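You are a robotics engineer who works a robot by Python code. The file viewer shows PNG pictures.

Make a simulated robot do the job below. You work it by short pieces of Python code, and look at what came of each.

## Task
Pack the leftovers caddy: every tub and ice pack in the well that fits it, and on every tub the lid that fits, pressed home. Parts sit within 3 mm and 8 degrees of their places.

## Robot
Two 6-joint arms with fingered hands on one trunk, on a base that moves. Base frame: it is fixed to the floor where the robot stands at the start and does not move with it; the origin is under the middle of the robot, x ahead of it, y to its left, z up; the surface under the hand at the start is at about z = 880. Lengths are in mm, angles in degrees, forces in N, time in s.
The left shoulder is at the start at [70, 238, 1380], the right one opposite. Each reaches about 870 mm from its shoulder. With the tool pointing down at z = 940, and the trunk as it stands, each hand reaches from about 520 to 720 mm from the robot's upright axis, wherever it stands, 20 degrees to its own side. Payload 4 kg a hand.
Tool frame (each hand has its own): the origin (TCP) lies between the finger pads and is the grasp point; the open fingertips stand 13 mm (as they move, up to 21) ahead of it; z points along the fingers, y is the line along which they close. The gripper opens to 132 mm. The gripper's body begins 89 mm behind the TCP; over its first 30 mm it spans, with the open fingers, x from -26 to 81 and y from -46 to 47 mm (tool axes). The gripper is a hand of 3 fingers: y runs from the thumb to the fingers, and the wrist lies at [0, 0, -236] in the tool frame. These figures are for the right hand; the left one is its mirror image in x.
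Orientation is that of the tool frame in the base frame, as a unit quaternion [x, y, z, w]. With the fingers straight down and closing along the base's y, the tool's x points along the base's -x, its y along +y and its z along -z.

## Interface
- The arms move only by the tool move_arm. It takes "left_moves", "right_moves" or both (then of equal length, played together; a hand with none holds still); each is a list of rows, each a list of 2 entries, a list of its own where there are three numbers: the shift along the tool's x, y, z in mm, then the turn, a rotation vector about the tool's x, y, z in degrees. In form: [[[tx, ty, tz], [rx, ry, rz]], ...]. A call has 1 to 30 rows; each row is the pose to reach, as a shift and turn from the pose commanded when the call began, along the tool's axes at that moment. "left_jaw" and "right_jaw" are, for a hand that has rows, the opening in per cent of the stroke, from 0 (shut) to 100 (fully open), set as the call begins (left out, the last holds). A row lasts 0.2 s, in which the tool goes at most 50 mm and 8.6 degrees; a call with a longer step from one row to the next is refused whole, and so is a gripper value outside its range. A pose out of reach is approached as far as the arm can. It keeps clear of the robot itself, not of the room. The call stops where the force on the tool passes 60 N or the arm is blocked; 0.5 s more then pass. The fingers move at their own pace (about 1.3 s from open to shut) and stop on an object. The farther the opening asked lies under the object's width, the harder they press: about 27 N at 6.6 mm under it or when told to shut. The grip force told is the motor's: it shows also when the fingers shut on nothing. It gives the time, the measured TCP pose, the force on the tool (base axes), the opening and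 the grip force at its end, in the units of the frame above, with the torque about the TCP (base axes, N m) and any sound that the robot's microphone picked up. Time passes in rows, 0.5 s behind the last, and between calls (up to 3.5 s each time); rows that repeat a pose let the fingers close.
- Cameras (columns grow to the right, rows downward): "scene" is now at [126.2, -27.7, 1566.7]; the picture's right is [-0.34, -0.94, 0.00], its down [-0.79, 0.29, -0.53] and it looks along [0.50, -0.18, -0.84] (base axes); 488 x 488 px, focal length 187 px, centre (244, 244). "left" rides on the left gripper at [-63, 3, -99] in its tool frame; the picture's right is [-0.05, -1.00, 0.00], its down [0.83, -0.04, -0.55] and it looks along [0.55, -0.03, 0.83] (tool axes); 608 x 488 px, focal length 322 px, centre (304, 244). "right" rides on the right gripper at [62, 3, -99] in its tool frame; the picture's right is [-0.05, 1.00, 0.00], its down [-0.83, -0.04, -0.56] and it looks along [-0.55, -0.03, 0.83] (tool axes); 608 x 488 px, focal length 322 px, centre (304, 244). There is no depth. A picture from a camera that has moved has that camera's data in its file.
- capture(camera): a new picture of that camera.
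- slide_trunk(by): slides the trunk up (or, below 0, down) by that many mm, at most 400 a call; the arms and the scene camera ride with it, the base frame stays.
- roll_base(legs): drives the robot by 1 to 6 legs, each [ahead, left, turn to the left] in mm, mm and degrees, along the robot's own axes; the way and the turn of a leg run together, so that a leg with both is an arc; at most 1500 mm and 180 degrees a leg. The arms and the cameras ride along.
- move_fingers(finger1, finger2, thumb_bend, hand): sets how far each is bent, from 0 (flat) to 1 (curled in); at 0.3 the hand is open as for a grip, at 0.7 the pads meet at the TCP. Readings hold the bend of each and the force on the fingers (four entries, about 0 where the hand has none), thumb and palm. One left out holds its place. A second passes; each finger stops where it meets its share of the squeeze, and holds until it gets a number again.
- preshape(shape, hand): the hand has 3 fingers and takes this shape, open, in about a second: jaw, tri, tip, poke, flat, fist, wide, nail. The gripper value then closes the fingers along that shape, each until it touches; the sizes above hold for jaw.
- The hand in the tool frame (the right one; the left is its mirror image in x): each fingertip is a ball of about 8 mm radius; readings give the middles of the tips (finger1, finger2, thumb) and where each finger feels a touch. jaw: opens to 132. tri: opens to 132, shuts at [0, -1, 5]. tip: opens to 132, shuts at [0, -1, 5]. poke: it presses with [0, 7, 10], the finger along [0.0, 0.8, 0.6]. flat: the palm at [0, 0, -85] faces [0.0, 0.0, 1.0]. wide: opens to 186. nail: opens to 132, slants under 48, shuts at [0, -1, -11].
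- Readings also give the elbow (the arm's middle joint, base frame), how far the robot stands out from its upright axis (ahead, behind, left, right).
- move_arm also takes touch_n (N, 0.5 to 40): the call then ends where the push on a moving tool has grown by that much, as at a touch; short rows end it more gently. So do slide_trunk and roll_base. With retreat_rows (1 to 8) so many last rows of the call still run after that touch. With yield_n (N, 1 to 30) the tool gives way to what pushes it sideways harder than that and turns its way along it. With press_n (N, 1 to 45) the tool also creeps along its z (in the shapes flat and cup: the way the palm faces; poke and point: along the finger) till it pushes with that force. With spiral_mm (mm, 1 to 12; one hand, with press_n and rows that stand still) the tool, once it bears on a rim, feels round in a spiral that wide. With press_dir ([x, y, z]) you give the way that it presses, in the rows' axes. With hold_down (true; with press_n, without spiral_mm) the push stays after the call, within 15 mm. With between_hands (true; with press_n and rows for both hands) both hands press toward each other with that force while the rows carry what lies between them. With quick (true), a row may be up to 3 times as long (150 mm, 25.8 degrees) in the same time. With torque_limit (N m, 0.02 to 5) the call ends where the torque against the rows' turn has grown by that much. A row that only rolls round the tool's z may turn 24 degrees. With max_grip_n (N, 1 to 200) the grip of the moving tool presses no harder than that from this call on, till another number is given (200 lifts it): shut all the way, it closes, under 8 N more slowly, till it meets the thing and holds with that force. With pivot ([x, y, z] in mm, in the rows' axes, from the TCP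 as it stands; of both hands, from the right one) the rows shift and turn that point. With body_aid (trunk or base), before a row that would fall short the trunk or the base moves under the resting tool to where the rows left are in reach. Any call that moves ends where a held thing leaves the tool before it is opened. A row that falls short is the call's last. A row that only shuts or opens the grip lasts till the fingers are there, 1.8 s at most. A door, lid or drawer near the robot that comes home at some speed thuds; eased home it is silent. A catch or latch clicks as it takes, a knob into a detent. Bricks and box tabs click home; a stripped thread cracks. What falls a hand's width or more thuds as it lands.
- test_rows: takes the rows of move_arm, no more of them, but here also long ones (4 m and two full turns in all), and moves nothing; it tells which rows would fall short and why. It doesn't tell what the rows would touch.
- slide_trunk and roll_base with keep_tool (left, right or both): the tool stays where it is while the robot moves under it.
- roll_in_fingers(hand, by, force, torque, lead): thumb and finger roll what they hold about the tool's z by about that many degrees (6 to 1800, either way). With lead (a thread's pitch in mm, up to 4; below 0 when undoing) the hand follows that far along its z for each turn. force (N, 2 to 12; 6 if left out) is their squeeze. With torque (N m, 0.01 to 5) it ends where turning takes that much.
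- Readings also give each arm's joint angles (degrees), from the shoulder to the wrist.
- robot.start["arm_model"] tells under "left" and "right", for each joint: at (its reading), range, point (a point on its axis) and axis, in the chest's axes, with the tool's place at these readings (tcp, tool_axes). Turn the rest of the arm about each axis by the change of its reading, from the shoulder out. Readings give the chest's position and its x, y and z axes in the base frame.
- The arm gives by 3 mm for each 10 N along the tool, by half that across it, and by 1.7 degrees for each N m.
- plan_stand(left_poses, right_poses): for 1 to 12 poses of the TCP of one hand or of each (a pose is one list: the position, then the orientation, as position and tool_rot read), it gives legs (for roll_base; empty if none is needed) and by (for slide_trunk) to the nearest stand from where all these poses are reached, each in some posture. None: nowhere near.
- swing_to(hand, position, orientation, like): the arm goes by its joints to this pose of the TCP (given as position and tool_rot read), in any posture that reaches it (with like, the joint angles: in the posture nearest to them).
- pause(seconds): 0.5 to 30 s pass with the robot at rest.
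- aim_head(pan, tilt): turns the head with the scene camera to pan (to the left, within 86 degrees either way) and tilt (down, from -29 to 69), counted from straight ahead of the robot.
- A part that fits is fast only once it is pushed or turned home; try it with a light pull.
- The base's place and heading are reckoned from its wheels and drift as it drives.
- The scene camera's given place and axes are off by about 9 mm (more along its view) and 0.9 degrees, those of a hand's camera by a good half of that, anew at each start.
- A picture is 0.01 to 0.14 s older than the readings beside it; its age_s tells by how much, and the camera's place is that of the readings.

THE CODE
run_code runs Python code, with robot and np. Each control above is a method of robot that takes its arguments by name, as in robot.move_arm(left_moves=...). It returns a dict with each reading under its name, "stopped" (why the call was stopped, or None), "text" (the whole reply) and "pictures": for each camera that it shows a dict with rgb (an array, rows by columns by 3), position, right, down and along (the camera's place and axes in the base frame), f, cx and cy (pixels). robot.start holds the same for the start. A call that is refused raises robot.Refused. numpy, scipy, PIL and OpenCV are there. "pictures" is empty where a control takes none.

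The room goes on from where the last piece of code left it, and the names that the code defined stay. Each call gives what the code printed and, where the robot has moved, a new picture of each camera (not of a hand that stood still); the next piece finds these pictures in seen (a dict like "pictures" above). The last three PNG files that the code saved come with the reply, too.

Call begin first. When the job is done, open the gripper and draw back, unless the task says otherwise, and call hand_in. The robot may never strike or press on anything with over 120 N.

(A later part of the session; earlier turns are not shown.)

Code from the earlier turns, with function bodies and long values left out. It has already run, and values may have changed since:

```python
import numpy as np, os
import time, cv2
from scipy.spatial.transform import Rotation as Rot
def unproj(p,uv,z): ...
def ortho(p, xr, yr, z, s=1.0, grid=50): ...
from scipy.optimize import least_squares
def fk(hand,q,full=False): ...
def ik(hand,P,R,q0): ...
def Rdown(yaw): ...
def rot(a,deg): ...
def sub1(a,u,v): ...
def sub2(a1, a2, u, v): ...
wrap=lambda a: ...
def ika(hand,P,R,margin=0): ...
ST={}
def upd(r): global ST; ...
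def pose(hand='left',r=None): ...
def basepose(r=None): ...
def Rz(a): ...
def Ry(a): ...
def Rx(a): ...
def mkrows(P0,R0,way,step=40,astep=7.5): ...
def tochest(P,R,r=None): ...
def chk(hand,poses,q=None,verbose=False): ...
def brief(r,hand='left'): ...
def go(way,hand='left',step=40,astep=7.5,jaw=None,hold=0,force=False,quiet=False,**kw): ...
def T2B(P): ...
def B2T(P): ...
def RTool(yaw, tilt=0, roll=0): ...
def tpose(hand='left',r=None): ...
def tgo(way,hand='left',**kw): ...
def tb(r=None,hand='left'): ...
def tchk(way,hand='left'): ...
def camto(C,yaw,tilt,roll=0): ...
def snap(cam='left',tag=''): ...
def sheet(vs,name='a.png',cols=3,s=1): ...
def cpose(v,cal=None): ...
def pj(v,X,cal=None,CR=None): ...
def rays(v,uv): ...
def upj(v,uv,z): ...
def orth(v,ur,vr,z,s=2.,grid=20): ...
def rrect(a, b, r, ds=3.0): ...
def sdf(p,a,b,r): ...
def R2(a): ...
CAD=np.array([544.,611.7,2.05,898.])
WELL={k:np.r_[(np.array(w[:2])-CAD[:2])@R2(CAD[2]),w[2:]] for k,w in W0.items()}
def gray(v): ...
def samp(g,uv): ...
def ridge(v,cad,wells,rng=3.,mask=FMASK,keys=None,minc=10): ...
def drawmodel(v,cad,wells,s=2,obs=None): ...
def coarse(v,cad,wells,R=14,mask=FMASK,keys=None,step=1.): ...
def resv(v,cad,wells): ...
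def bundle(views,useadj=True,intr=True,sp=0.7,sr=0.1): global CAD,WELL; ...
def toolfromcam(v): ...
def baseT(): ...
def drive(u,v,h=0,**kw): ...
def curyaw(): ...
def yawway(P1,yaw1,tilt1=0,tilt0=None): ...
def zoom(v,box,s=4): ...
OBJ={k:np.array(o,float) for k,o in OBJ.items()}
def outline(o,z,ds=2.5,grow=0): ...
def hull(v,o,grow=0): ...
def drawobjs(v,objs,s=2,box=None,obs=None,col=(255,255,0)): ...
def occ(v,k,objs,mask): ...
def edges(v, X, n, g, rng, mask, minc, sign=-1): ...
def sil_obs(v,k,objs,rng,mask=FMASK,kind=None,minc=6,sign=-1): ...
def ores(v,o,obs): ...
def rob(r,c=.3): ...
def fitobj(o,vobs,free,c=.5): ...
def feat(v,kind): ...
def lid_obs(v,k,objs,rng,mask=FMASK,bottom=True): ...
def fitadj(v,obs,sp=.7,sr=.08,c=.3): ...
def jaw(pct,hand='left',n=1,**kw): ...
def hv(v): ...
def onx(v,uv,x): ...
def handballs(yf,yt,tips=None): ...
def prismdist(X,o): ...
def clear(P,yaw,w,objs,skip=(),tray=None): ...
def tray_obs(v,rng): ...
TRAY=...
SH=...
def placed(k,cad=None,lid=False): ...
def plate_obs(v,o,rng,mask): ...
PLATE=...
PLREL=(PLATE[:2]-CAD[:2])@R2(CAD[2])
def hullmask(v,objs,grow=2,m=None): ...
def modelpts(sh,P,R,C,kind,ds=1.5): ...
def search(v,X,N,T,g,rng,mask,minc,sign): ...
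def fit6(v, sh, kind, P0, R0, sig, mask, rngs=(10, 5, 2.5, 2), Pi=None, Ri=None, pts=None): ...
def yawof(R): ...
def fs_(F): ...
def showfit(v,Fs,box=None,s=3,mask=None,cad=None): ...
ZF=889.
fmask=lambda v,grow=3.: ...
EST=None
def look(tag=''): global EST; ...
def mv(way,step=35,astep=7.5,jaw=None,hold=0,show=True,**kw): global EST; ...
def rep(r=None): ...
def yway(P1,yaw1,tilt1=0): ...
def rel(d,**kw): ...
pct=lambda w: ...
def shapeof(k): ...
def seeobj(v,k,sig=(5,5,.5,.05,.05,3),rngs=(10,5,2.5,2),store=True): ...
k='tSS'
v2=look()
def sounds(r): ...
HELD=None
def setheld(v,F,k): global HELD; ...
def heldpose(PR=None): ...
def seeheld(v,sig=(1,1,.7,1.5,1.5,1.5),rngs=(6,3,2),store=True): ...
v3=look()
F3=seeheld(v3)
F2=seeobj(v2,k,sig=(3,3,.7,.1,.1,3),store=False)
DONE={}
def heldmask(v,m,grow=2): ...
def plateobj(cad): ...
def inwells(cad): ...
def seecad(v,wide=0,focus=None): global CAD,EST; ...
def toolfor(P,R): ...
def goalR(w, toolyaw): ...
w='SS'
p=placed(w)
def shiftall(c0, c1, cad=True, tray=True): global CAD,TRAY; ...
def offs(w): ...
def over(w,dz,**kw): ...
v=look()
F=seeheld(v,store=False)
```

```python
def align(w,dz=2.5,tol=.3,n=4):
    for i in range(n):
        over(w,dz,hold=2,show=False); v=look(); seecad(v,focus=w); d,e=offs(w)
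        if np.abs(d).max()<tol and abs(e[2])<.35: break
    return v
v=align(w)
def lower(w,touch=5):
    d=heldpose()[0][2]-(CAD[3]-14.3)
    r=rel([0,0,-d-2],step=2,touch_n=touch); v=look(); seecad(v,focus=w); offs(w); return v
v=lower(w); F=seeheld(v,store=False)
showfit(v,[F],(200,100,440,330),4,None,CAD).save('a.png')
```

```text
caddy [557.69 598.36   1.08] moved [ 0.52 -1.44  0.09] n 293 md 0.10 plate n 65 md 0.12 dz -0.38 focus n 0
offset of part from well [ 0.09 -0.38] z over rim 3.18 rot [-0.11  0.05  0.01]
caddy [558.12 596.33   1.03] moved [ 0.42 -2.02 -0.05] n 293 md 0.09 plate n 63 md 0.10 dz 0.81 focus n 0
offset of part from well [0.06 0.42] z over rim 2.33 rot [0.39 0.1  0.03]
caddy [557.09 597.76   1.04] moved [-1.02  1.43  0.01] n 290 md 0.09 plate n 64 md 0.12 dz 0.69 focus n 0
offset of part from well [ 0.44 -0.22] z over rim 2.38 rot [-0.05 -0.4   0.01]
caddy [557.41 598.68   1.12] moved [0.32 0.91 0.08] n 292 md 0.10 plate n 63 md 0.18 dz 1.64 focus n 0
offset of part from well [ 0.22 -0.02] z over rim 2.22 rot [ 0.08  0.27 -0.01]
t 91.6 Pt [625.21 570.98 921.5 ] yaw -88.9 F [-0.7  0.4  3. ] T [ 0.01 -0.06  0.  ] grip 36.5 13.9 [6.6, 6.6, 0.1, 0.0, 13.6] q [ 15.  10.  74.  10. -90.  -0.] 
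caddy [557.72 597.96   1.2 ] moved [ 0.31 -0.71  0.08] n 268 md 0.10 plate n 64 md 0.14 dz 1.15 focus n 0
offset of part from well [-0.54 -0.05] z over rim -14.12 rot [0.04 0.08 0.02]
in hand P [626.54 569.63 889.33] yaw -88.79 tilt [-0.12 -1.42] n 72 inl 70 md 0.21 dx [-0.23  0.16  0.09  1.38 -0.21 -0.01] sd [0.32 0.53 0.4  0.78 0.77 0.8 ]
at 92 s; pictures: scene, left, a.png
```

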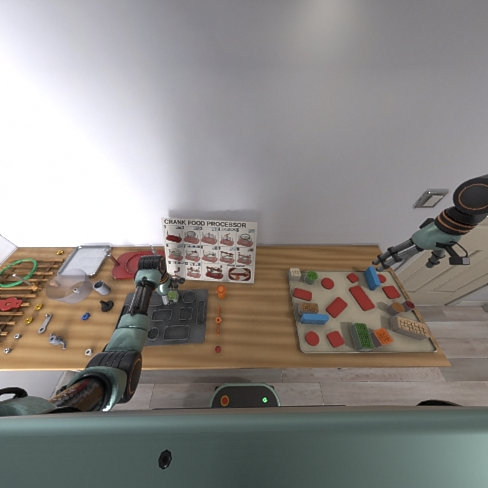

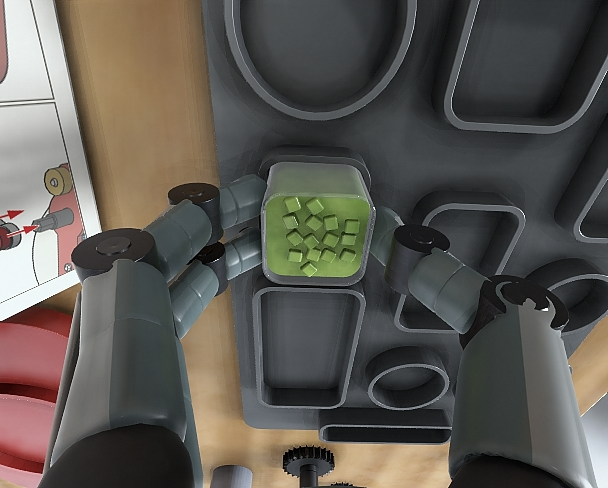

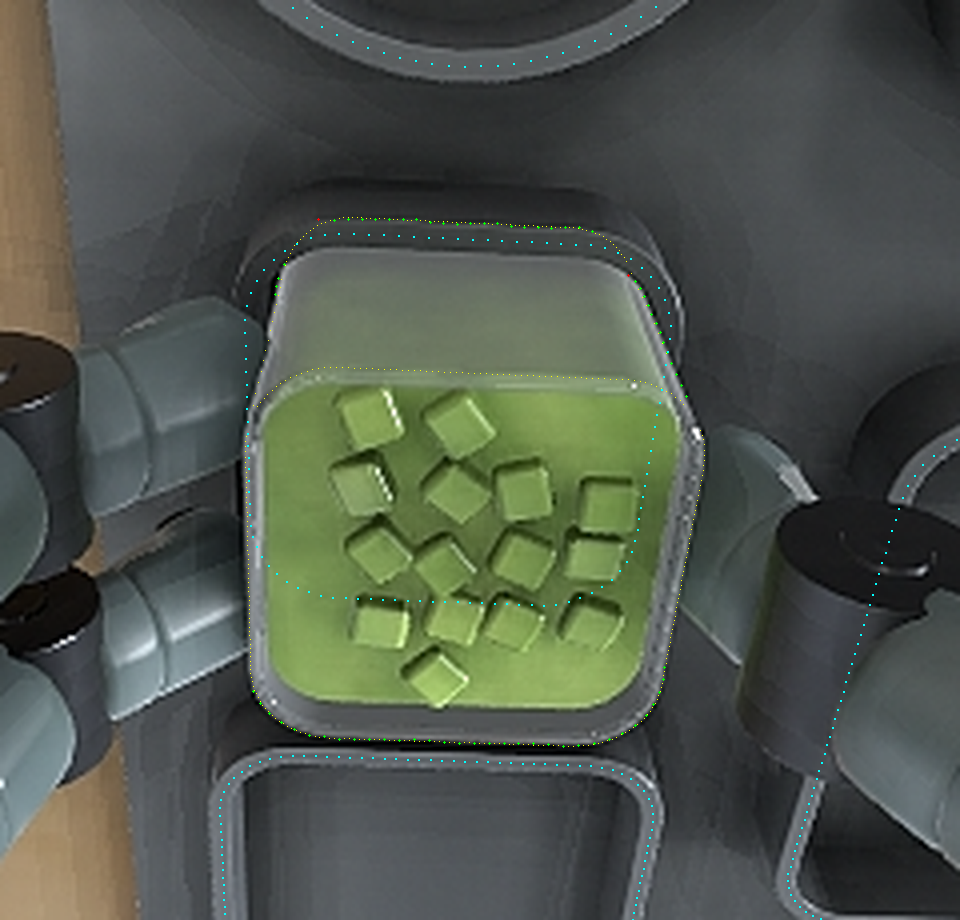

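```python
def seetub(v,w,sig=(1,1,.3,.05,.05,1),rngs=(4,2.5,2)):
    p=placed(w); C,_=cpose(v)
    oth=[placed(j,None,s=='lid') for j,s in DONE.items() if j!=w and np.linalg.norm(placed(j)[:2]-C[:2])<np.linalg.norm(p[:2]-C[:2])]
    m=hullmask(v,oth,2,heldmask(v,fmask(v)))
    return m
def release(w,extra=9,up=75):
    global HELD
    wd=ST['left_grip_width']+3.7
    jaw(pct(wd+extra),n=2); rep()
    DONE[w]='lid' if HELD['kind']=='l' else 'tub'; HELD=None
    rel([0,0,22],step=6,show=False); rel([0,0,up-22],hold=2,jaw=70)
    v=look(); seecad(v); return v
v=release(w)
showfit(v,[dict(P=np.r_[placed(w)[:2],ZF],R=Rz(CAD[2]),sh=SH[w])],None,6,None,CAD).save('a.png')
```

```text
t 93.0 Pt [625.99 570.24 921.6 ] yaw -88.9 F [-0.3 -0.  -0.6] T [ 0.05 -0.02  0.  ] grip 49.0 0.0 [0.1, 0.0, 0.1, 0.0, 0.0] q [ 15.  10.  74.  10. -90.  -0.] 
t 95.3 Pt [625.87 570.73 994.5 ] yaw -88.9 F [ 1.3 -0.6 -0.7] T [ 0.02  0.01 -0.02] grip 89.1 0.1 [0.0, 0.1, 0.0, 0.0, 0.1] q [  16.   12.   87.   12. -103.    2.] 
caddy [557.37 598.16   1.08] moved [-0.35  0.19 -0.13] n 423 md 0.10 plate n 110 md 0.14 dz 1.03 focus n 0
at 95 s; pictures: scene, left, a.png
```

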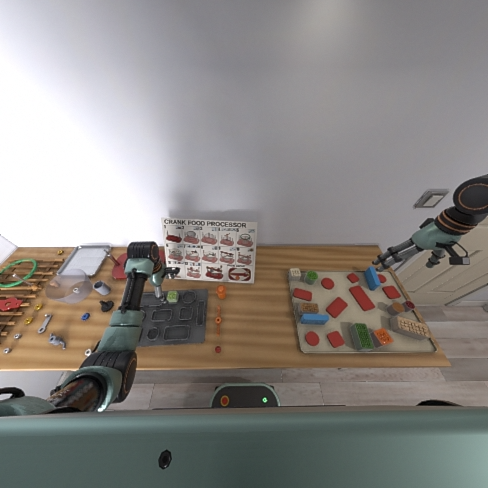

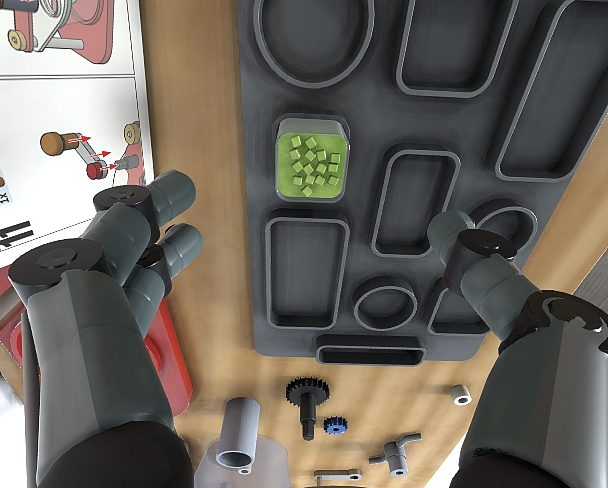

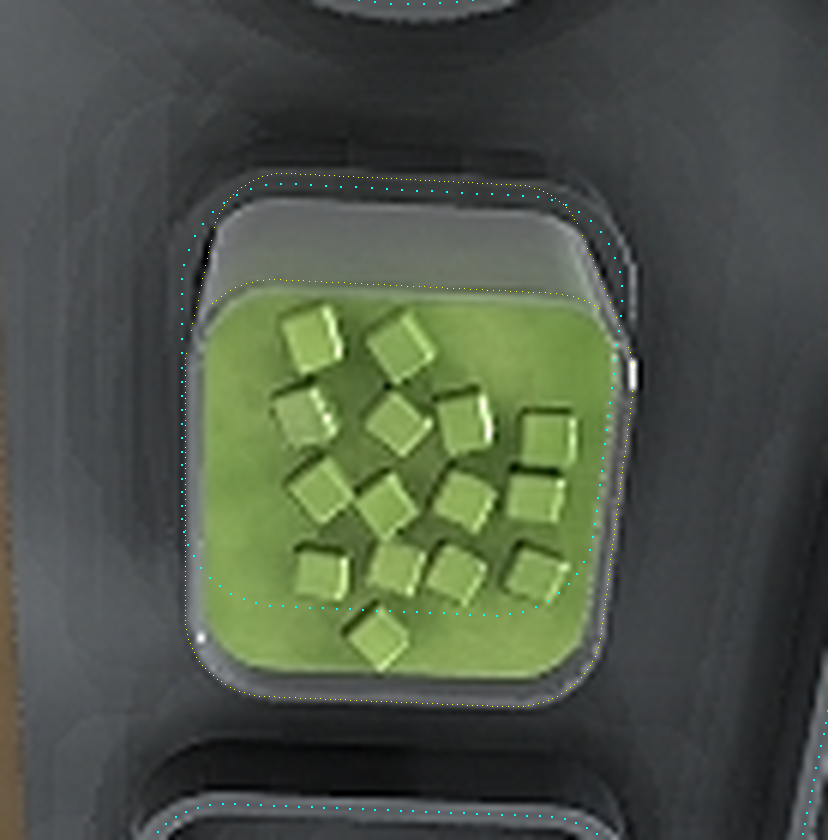

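```python
def seetray(v,wide=30):
    global EST
    C,Rc=CR=cpose(v); fm=heldmask(v,fmask(v)); G=[]
    for k,o in OBJ.items():
        P=np.r_[o[:2],884.]; R=Rz(o[2])
        if (P-C)@Rc[:,2]<70: continue
        for X,N,T,f,mc,sg in modelpts(shapeof(k),P,R,C,k[0],4)[:2]:
            if f in('R','B'): continue
            G.append((k,X@R.T+P,N@R.T,T@R.T,f,mc))
    d=np.zeros(2)
    if wide:
        best=(-1,)
        X=np.vstack([g[1] for g in G]);N=np.vstack([g[2] for g in G]); isr=np.concatenate([[g[4]=='nred']*len(g[1]) for g in G]); cl=np.concatenate([[{'t':6,'i':25,'l':40}[g[0][0]]]*len(g[1]) for g in G])
        for du in np.arange(-wide,wide+.1,2):
            for dv in np.arange(-wide,wide+.1,2):
                a=pj(v,X+[du,dv,0]-2*N,CR=CR); b=pj(v,X+[du,dv,0]+2*N,CR=CR)
                ok=(a[:,0]>2)&(a[:,0]<605)&(a[:,1]>2)&(a[:,1]<485); ui=np.clip(a.astype(int),0,[607,487]); ok&=~fm[ui[:,1],ui[:,0]]
                s=np.where(isr,samp(feat(v,'nred'),a)-samp(feat(v,'nred'),b),samp(feat(v,'nblue'),a)-samp(feat(v,'nblue'),b))
                s=(np.clip(s/cl,0,1)*ok).sum()
                if s>best[0]: best=(s,du,dv)
        d=np.array(best[1:]); print('coarse',np.round(best,1))
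    c0=np.r_[EST[0][:2],0]; x=np.r_[d,0]
    tf=lambda X,x:(X-[*c0[:2],0])@Rz(x[2]).T+[c0[0]+x[0],c0[1]+x[1],0]
    for rng in (7,4,2):
        Xs=[];Q=[];U=[]
        for k,X,N,T,f,mc in G:
            ok,q,u=search(v,tf(X,x),N,T,feat(v,f),rng,fm,mc,-1); Xs.append(X[ok]);Q.append(q[ok]);U.append(u[ok])
        Xs=np.vstack(Xs);Q=np.vstack(Q);U=np.vstack(U)
        res=lambda x:((pj(v,tf(Xs,x),CR=CR)-Q)*U).sum(1)
        x=least_squares(lambda x:np.r_[rob(res(x),max(.7,rng/4)),x[2]/1.5],x+1e-4).x
    r=res(x); print('tray moved',x,'n',len(r),'md %.2f'%np.median(np.abs(r)))
    shiftall(c0,c0+x)
    return np.median(np.abs(r))
def stand(p,ahead=500,lat=320):
    # base place for a point; never nearer the table than 230 mm from its edge line
    h=TRAY[2]+1.35; e=R2(h).T@(np.asarray(p[:2])-TRAY[:2]); b=np.array([min(e[0]-ahead,125-566.6),e[1]-lat])
    return np.r_[TRAY[:2]+R2(h)@b,h]
def travel(yaw,z=1020,ahead=480,lat=330):
    b=baseT(); P=np.r_[b[:2]+R2(b[2])@[ahead,lat],z]
    if EST[0][2]<z-40: rel([0,0,z-30-EST[0][2]],show=False)
    mv(yway(P,yaw),show=False)
def totray(k,yaw,z=1020,ahead=480,lat=330):
    travel(yaw,z,ahead,lat); drive(*stand(OBJ[k],ahead,lat)); v=look(); md=seetray(v); return v
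k='tRL'; v=totray(k,68)
drawobjs(v,OBJ,2).save('a.png')
```

```text
base [ -29.69 -746.53   -1.8 ] 
coarse [123.1   0.  -12. ]
tray moved [ -0.12 -10.68  -0.21] n 170 md 0.22
at 105 s; pictures: scene, right, left, a.png
```

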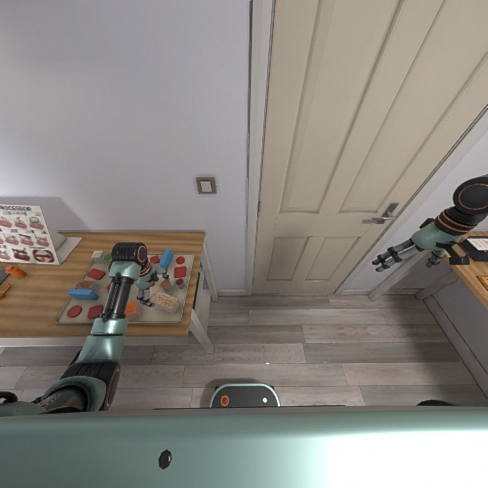

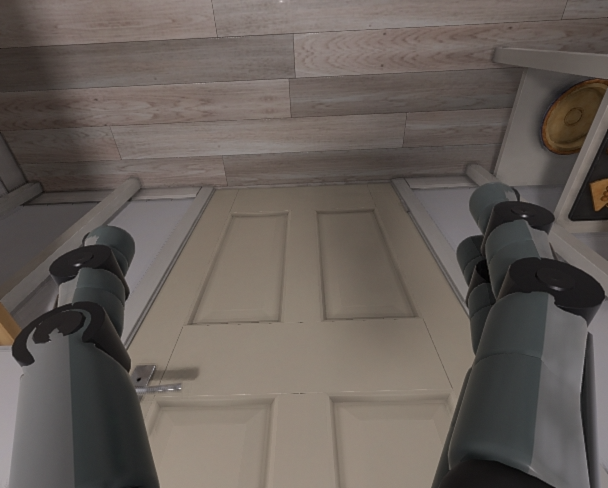

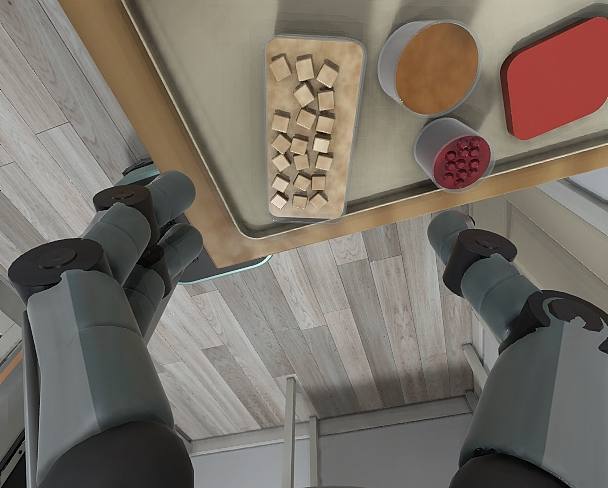

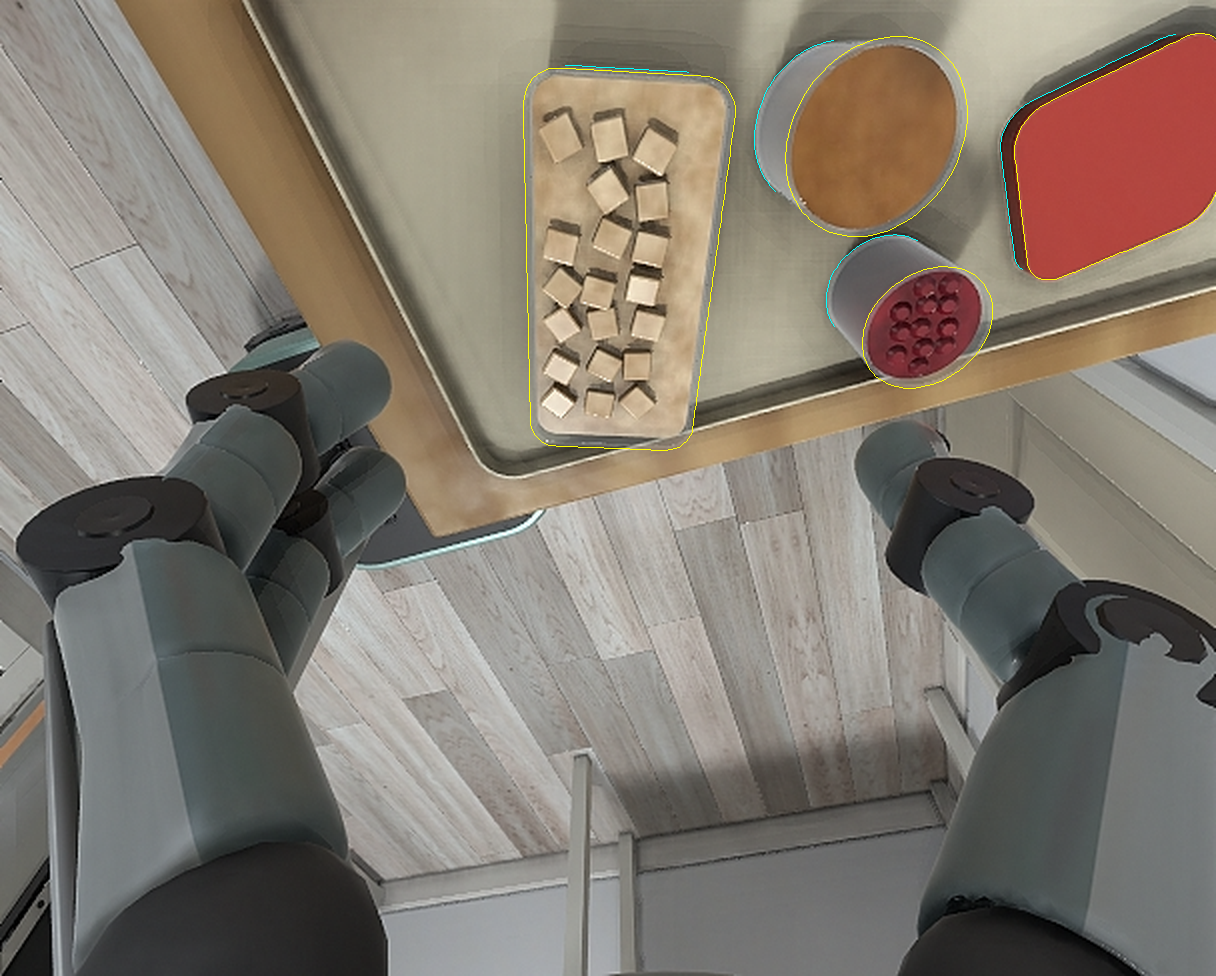

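```python
def gyaw(o,yaw):
    if o[5]>50: return yaw,o[3]
    n=round((yaw-o[2])/90); return o[2]+90*n,(o[4] if n%2==0 else o[3])
def pick(k,yaw,depth=5,extra=13,force=14,off=0,up=95):
    global HELD
    o=OBJ[k]; y,wd=gyaw(o,yaw); sh=shapeof(k); top=884+sh[3]
    mv(yway(np.r_[o[:2],top+38],y),jaw=pct(wd+extra),hold=2,show=False)
    v=look(); F=seeobj(v,k)
    if F['inl']<40 or F['md']>.5: showfit(v,[F],None,4,F['mask']).save('a.png'); raise RuntimeError('poor fit')
    y,wd=gyaw(o,yaw); Rg=RTool(y); c=np.r_[o[:2],top-depth]+Rg[:,0]*off
    if o[5]>50: c-=Rg[:,1]*((wd/2+8)-np.sqrt((wd/2+8)**2-144))/2
    cl=clear(c,y,ST['left_grip_width']+2,OBJ,[k],TRAY); print('clearance',cl,'opening',ST['left_grip_width'])
    if cl[0]<1: raise RuntimeError('tight')
    mv([(np.r_[c[:2],EST[0][2]-6],Rg),(c,Rg)],touch_n=4,hold=1,show=False)
    if ST['stopped']: raise RuntimeError('touched')
    v1=look(); F1=seeobj(v1,k)
    r=jaw(0,n=2,max_grip_n=force); rep(); print(r.get('left_touch'))
    v2=look(); F2=seeobj(v2,k,sig=(3,3,.7,.15,.15,3),store=False); setheld(v2,F2,k)
    rel([0,0,12],step=6,show=False); rel([0,0,up-12],hold=3); print(ST.get('left_mean force'))
    OUT[k]=OBJ.pop(k)
    v3=look(); F3=seeheld(v3,store=False); HELD['v']=v3
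    sheet([showfit(v2,[F2],(170,60,470,380),3,F2['mask']),showfit(v3,[F3],(170,60,470,380),3,F3['mask'])],'a.png',2)
    return F2,F3
OUT={}
F2,F3=pick('tRL',68)
```

```text
tRL P [ 462.73 -424.24  884.07] yaw -22.72 tilt [-0.  0.] n 234 inl 228 md 0.26 dx [ 0.84 -0.39  0.07 -0.   -0.    0.01]
clearance (14.8, 'tCM') opening 67.9
tRL P [ 462.82 -423.86  884.44] yaw -22.71 tilt [-0.01 -0.  ] n 178 inl 172 md 0.25 dx [ 0.08  0.39  0.44  0.   -0.01  0.  ]
t 110.5 Pt [ 463.45 -422.78  927.6 ] yaw 67.2 F [-0.3 -0.9  1.2] T [0.02 0.02 0.01] grip 49.1 14.1 [6.6, 6.5, 0.0, 0.1, 12.9] q [ 12.  15.  79.  15. -91. 156.] 
[[-12.3, 26.7, 4.4], [10.7, 26.9, 5.1], [-0.2, -27.3, 4.3]]
tRL P [ 464.03 -424.03  884.63] yaw -22.70 tilt [-0.03 -0.03] n 140 inl 139 md 0.19 dx [ 1.19 -0.2   0.63  0.03 -0.03  0.01]
  held: p [-0.16 -0.56 43.13] tilt [0.09 0.02] yaw -89.91
t 112.7 Pt [ 463.44 -423.   1023.9 ] yaw 67.2 F [ 0.7  0.6 -2.8] T [-0.    0.03 -0.04] grip 49.0 13.8 [6.4, 6.5, 0.0, 0.0, 13.1] q [  13.   19.   94.   19. -107.  161.] 
[-0.23, 0.13, -1.9]
in hand P [ 463.3  -424.71  980.66] yaw -22.86 tilt [-0.75  0.35] n 118 inl 113 md 0.31 dx [-0.05 -0.   -0.52 -0.34 -0.72 -0.16] sd [0.13 0.17 0.29 0.31 0.5  0.17]
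at 113 s; pictures: scene, left, a.png
```

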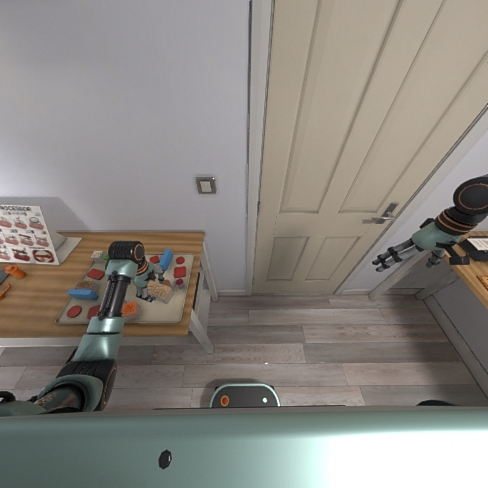

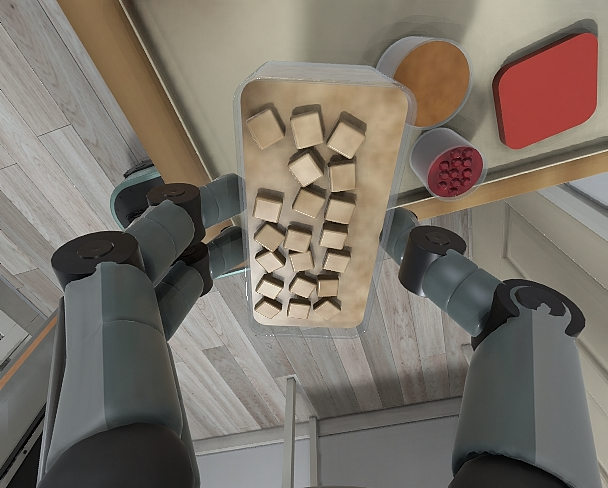

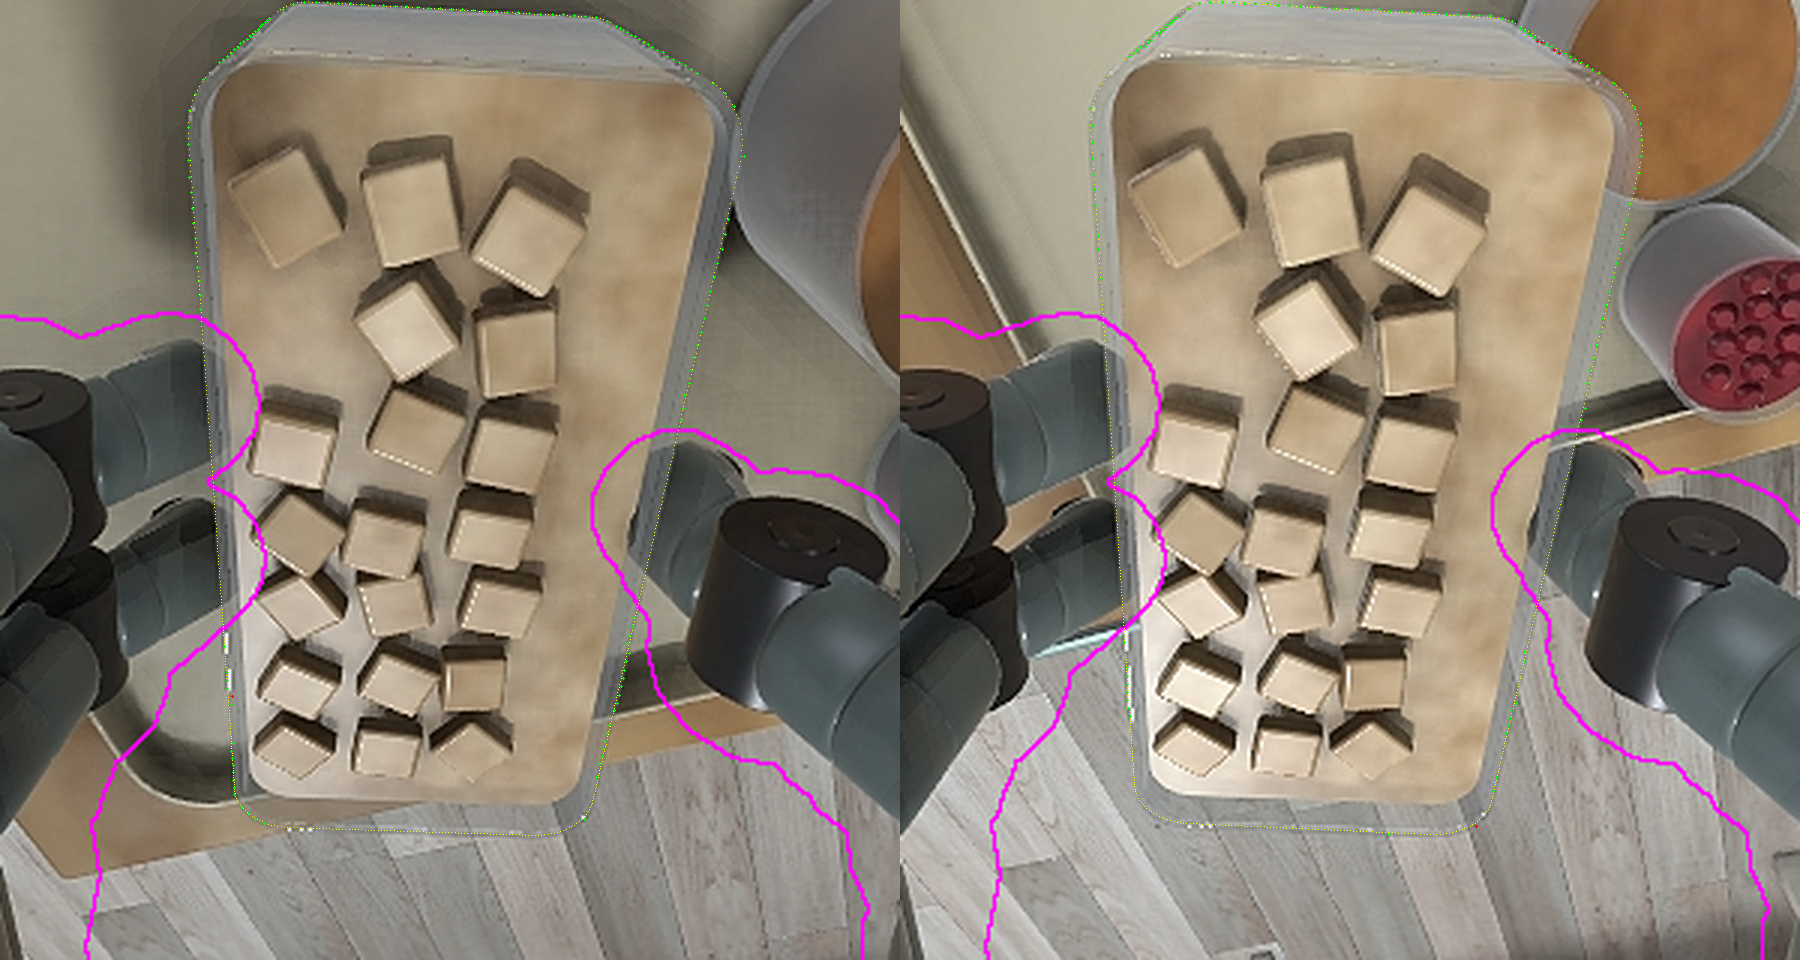

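```python
def tocaddy(w,yaw,z=1020,ahead=490,lat=330,wide=24):
    travel(yaw,z,ahead,lat); drive(*stand(placed(w),ahead,lat)); v=look(); c0=CAD.copy(); seecad(v,wide); shiftall(c0[:3],CAD[:3],cad=False); return v
def approach(w):
    over(w,50,show=False); over(w,20,show=False); over(w,5,hold=2,step=8,show=False)
    v=look(); seecad(v,focus=w); offs(w); return align(w,tol=.35)
w='RL'; v=tocaddy(w,-88); showfit(v,[],(0,0,608,488),1,v['cmask'],CAD).save('b.png')
v=approach(w); F=seeheld(v,store=False)
showfit(v,[F],(170,30,470,380),3,None,CAD).save('a.png')
```

```text
base [131.61 356.26  -2.4 ] 
coarse [2784.6    6.    -7.5]
caddy [566.07 579.67   0.09] moved [ 5.11 -7.44 -0.78] n 176 md 0.09 plate n 29 md 0.22 dz 0.13 focus n 0
caddy [567.68 579.91   0.09] moved [ 1.61  0.24 -0.01] n 93 md 0.03 plate n 18 md 0.11 dz -0.70 focus n 0
offset of part from well [-0.03  0.94] z over rim 4.75 rot [ 0.02  0.03 -0.05]
caddy [568.52 580.1    0.08] moved [ 0.84  0.19 -0.01] n 89 md 0.05 plate n 17 md 0.17 dz 0.56 focus n 0
offset of part from well [ 0.04 -0.2 ] z over rim 2.31 rot [ 0.11  0.06 -0.06]
in hand P [634.78 652.28 905.89] yaw -179.88 tilt [0.65 0.03] n 165 inl 161 md 0.14 dx [-0.02 -0.03  0.23 -0.14  0.59  0.1 ] sd [0.11 0.13 0.17 0.2  0.39 0.13]
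at 127 s; pictures: scene, right, left, b.png, a.png
```

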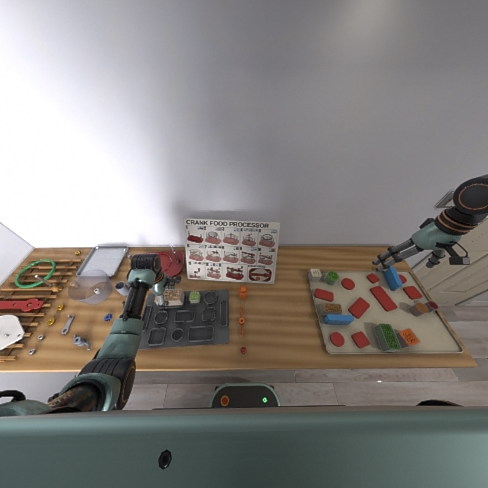

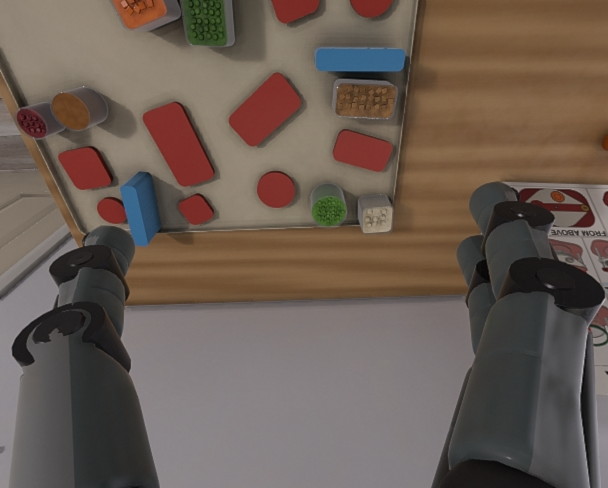

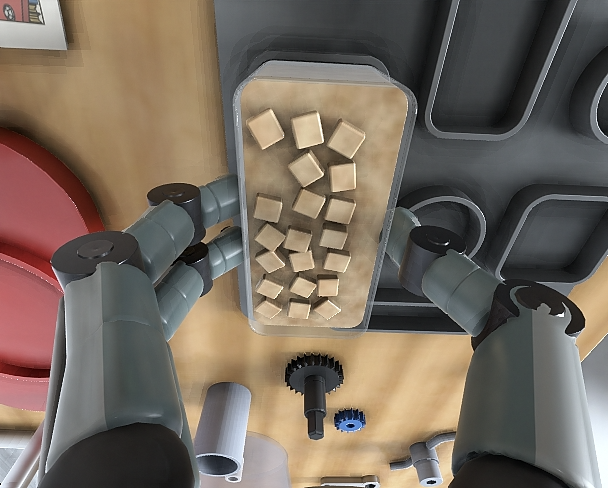

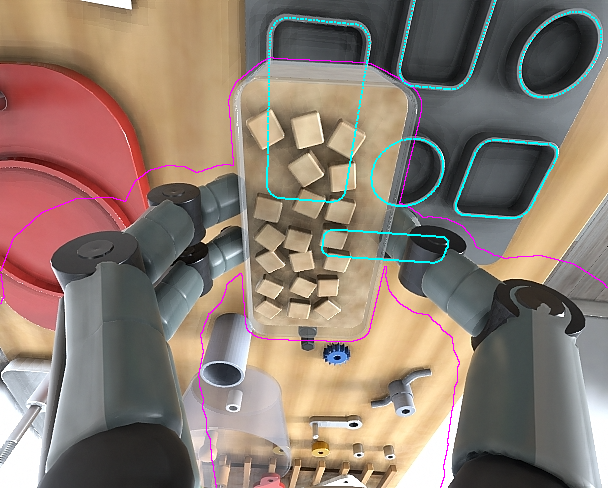

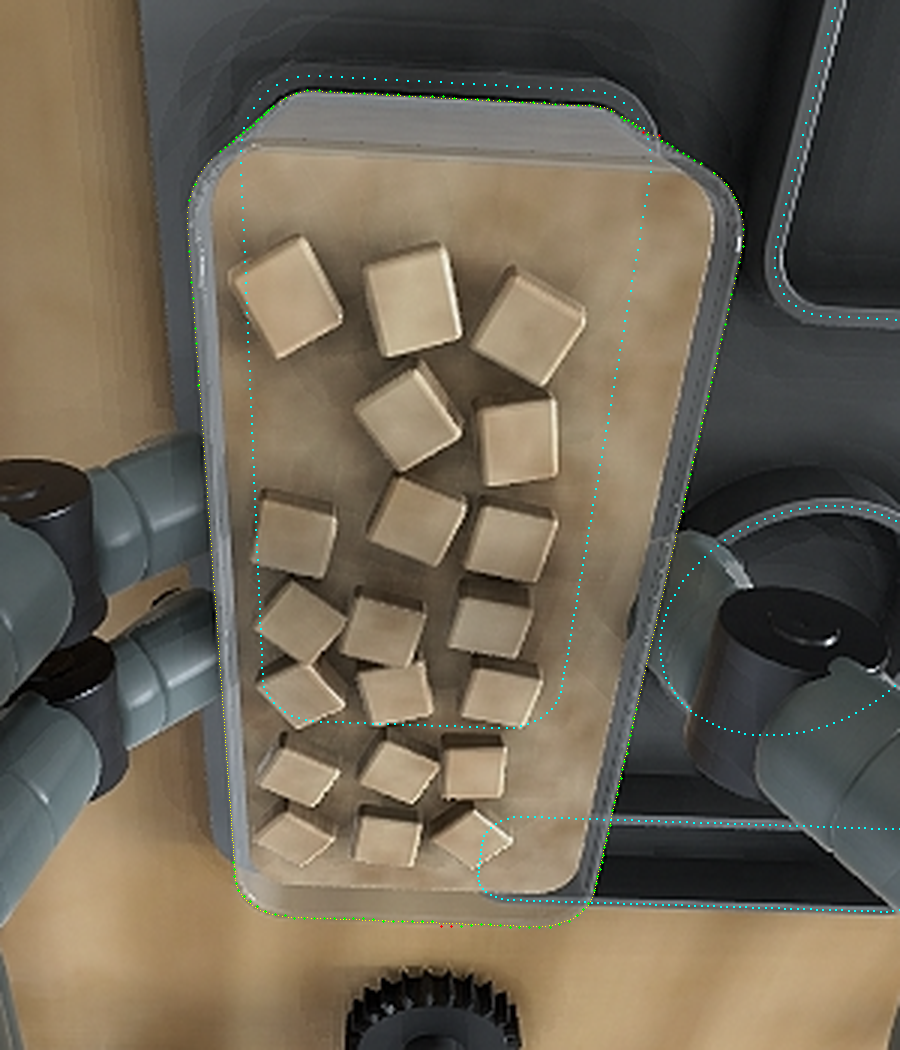

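```python
def put(w,touch=6,extra=9):
    v=lower(w,touch); z=heldpose()[0][2]-CAD[3]
    if z>-12.8:
        F=seeheld(v,store=False); showfit(v,[F],(170,30,470,380),3,None,CAD).save('a.png'); raise RuntimeError('not down')
    v=release(w,extra)
    showfit(v,[dict(P=np.r_[placed(w)[:2],ZF],R=Rz(placed(w)[2]),sh=SH[w])],None,4,None,CAD).save('a.png'); return v
v=put('RL')
```

```text
t 129.1 Pt [633.03 652.68 931.2 ] yaw -90.2 F [-0.5  1.5  2. ] T [-0.02 -0.04  0.03] grip 49.0 14.5 [6.5, 6.5, 0.0, 0.0, 13.5] q [ 13.  12.  79.  11. -92.   0.] 
caddy [566.94 580.54   0.14] moved [-1.59  0.44  0.06] n 78 md 0.08 plate n 29 md 0.15 dz 0.57 focus n 0
offset of part from well [ 0.55 -0.44] z over rim -14.50 rot [ 0.19  0.02 -0.1 ]
t 131.3 Pt [633.18 653.08 931.5 ] yaw -90.1 F [0.5 0.9 1. ] T [0.   0.   0.02] grip 60.8 0.0 [0.0, 0.0, 0.1, 0.1, 0.0] q [ 13.  12.  79.  11. -92.   0.] 
t 133.5 Pt [ 633.62  654.05 1005.4 ] yaw -90.1 F [0.3 0.6 0.6] T [0.   0.02 0.02] grip 91.6 0.0 [0.0, 0.0, 0.1, 0.0, 0.0] q [  14.   14.   91.   14. -104.    2.] 
caddy [567.35 580.68  -0.08] moved [ 0.41  0.14 -0.22] n 185 md 0.09 plate n 73 md 0.15 dz -0.12 focus n 0
at 134 s; pictures: scene, left, a.png
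```

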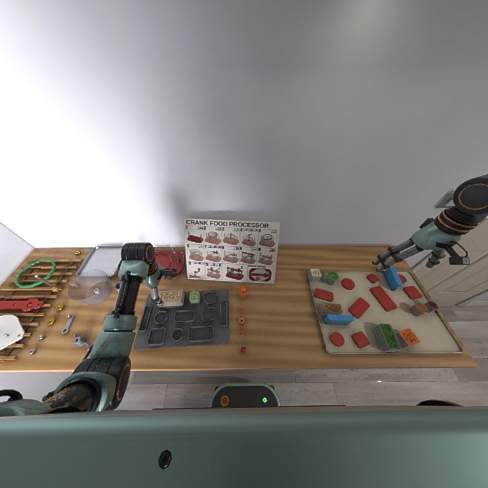

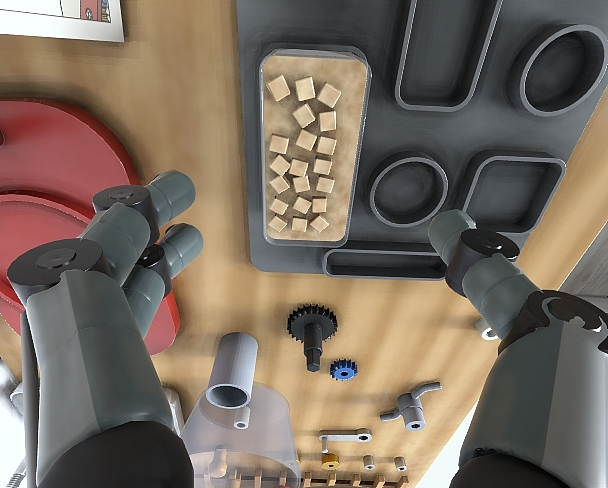

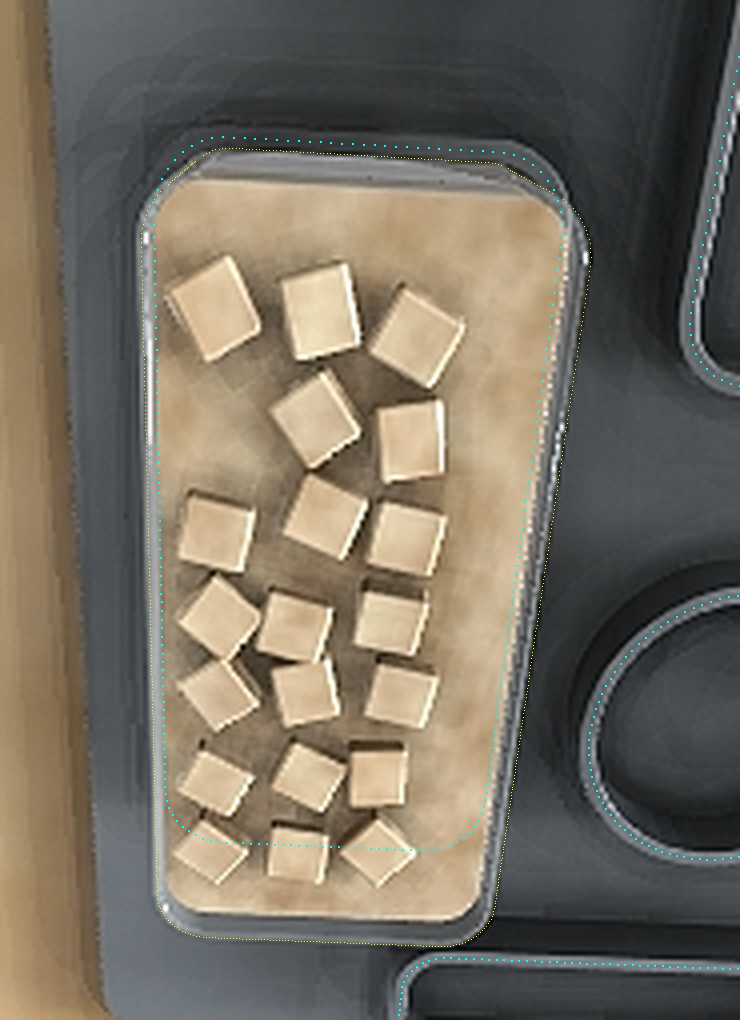

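```python
def pickopts(k,depth=5,extra=13):
    o=OBJ[k]; ys=range(-240,76,15) if o[5]>50 else [o[2]+90*n for n in range(-5,3) if -255<o[2]+90*n<80]
    return [(int(round(y)),int(gyaw(o,y)[1]),)+clear(np.r_[o[:2],884+shapeof(k)[3]-depth],y,gyaw(o,y)[1]+extra,OBJ,[k],TRAY) for y in ys]
def placeopts(w,depth=5,extra=9,lid=False):
    o=placed(w,None,lid); ys=range(-240,76,15) if o[5]>50 else [o[2]+90*n for n in range(-5,3) if -255<o[2]+90*n<80]
    oth={j:placed(j,None,s=='lid') for j,s in DONE.items() if j!=w}
    return [(int(round(y)),int(gyaw(o,y)[1]),)+clear(np.r_[o[:2],o[7]-depth],y,gyaw(o,y)[1]+extra,oth) for y in ys]
print(pickopts('tCM')); print(placeopts('CM'))
k='tCM'; v=totray(k,-60); F2,F3=pick(k,-60)
```

```text
[(-240, 47, 20.1, 'tCS'), (-225, 47, 9.7, 'tCS'), (-210, 47, -1.0, 'tCS'), (-195, 47, -7.4, 'tCS'), (-180, 47, -7.4, 'tCS'), (-165, 47, -7.4, 'tCS'), (-150, 47, -8.0, 'tCS'), (-135, 47, -2.7, 'tCS'), (-120, 47, 7.8, 'tCS'), (-105, 47, 18.3, 'tCS'), (-90, 47, 24.2, 'lSL'), (-75, 47, 27.3, 'lSL'), (-60, 47, 31.6, 'tCS'), (-45, 47, 21.6, 'tCS'), (-30, 47, 11.2, 'tCS'), (-15, 47, 1.7, 'tCS'), (0, 47, -4.6, 'tCS'), (15, 47, -5.1, 'tCS'), (30, 47, 0.3, 'tCS'), (45, 47, 9.5, 'tCS'), (60, 47, 19.8, 'tCS'), (75, 47, 25.5, 'lSL')]
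[(-240, 47, 1.7, 'RL'), (-225, 47, 8.0, 'RL'), (-210, 47, 17.6, 'RL'), (-195, 47, 27.9, 'RL'), (-180, 47, 19.2, 'RL'), (-165, 47, 7.7, 'RL'), (-150, 47, -1.2, 'RL'), (-135, 47, -4.7, 'RL'), (-120, 47, -8.0, 'RL'), (-105, 47, -9.4, 'RL'), (-90, 47, -7.8, 'RL'), (-75, 47, -9.4, 'RL'), (-60, 47, -7.9, 'RL'), (-45, 47, -4.2, 'RL'), (-30, 47, 6.0, 'RL'), (-15, 47, 18.5, 'RL'), (0, 47, 29.2, 'RL'), (15, 47, 21.6, 'RL'), (30, 47, 12.6, 'RL'), (45, 47, 5.7, 'RL'), (60, 47, 1.6, 'RL'), (75, 47, -2.1, 'RL')]
base [  43.3  -755.02   -3.3 ] 
coarse [293.   6. -12.]
tray moved [  4.42 -10.88  -0.39] n 386 md 0.38
tCM P [ 535.3  -428.82  884.13] yaw -2.22 tilt [0. 0.] n 131 inl 131 md 0.11 dx [-0.27  0.5   0.13 -0.    0.    0.  ]
clearance (32.3, 'tCS') opening 59.2
tCM P [ 535.87 -429.45  885.14] yaw -2.22 tilt [-0.    0.01] n 124 inl 124 md 0.25 dx [ 0.57 -0.62  1.14 -0.01 -0.    0.  ]
t 145.7 Pt [ 534.15 -429.13  923.5 ] yaw -60.1 F [-0.2  0.5  0.8] T [-0.    0.01 -0.04] grip 40.0 14.4 [5.7, 6.4, 0.1, 0.1, 12.2] q [ 10.  16.  80.  16. -90.  30.] 
[[-8.4, 21.4, 6.1], [10.1, 23.6, 5.4], [0.0, -22.3, 4.0]]
tCM P [ 534.89 -430.57  885.97] yaw -2.22 tilt [-0.02  0.05] n 86 inl 86 md 0.32 dx [-0.99 -1.08  1.97 -0.05 -0.02  0.  ]
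  held: p [ 0.15  0.17 38.51] tilt [0.13 0.16] yaw 57.79
t 147.9 Pt [ 535.19 -428.76 1018.5 ] yaw -60.1 F [-0.5 -0.6 -0.7] T [ 0.02  0.03 -0.03] grip 39.7 13.8 [5.9, 6.6, 0.1, 0.0, 12.3] q [  11.   21.   95.   21. -105.   35.] 
[-0.61, -0.01, -0.05]
in hand P [ 536.16 -429.84  979.76] yaw -2.24 tilt [0.03 0.3 ] n 86 inl 86 md 0.16 dx [-0.08  0.39 -0.04 -0.24  0.16  0.  ] sd [0.45 0.47 0.4  0.67 0.63 0.01]
at 148 s; pictures: scene, right, left, a.png
```

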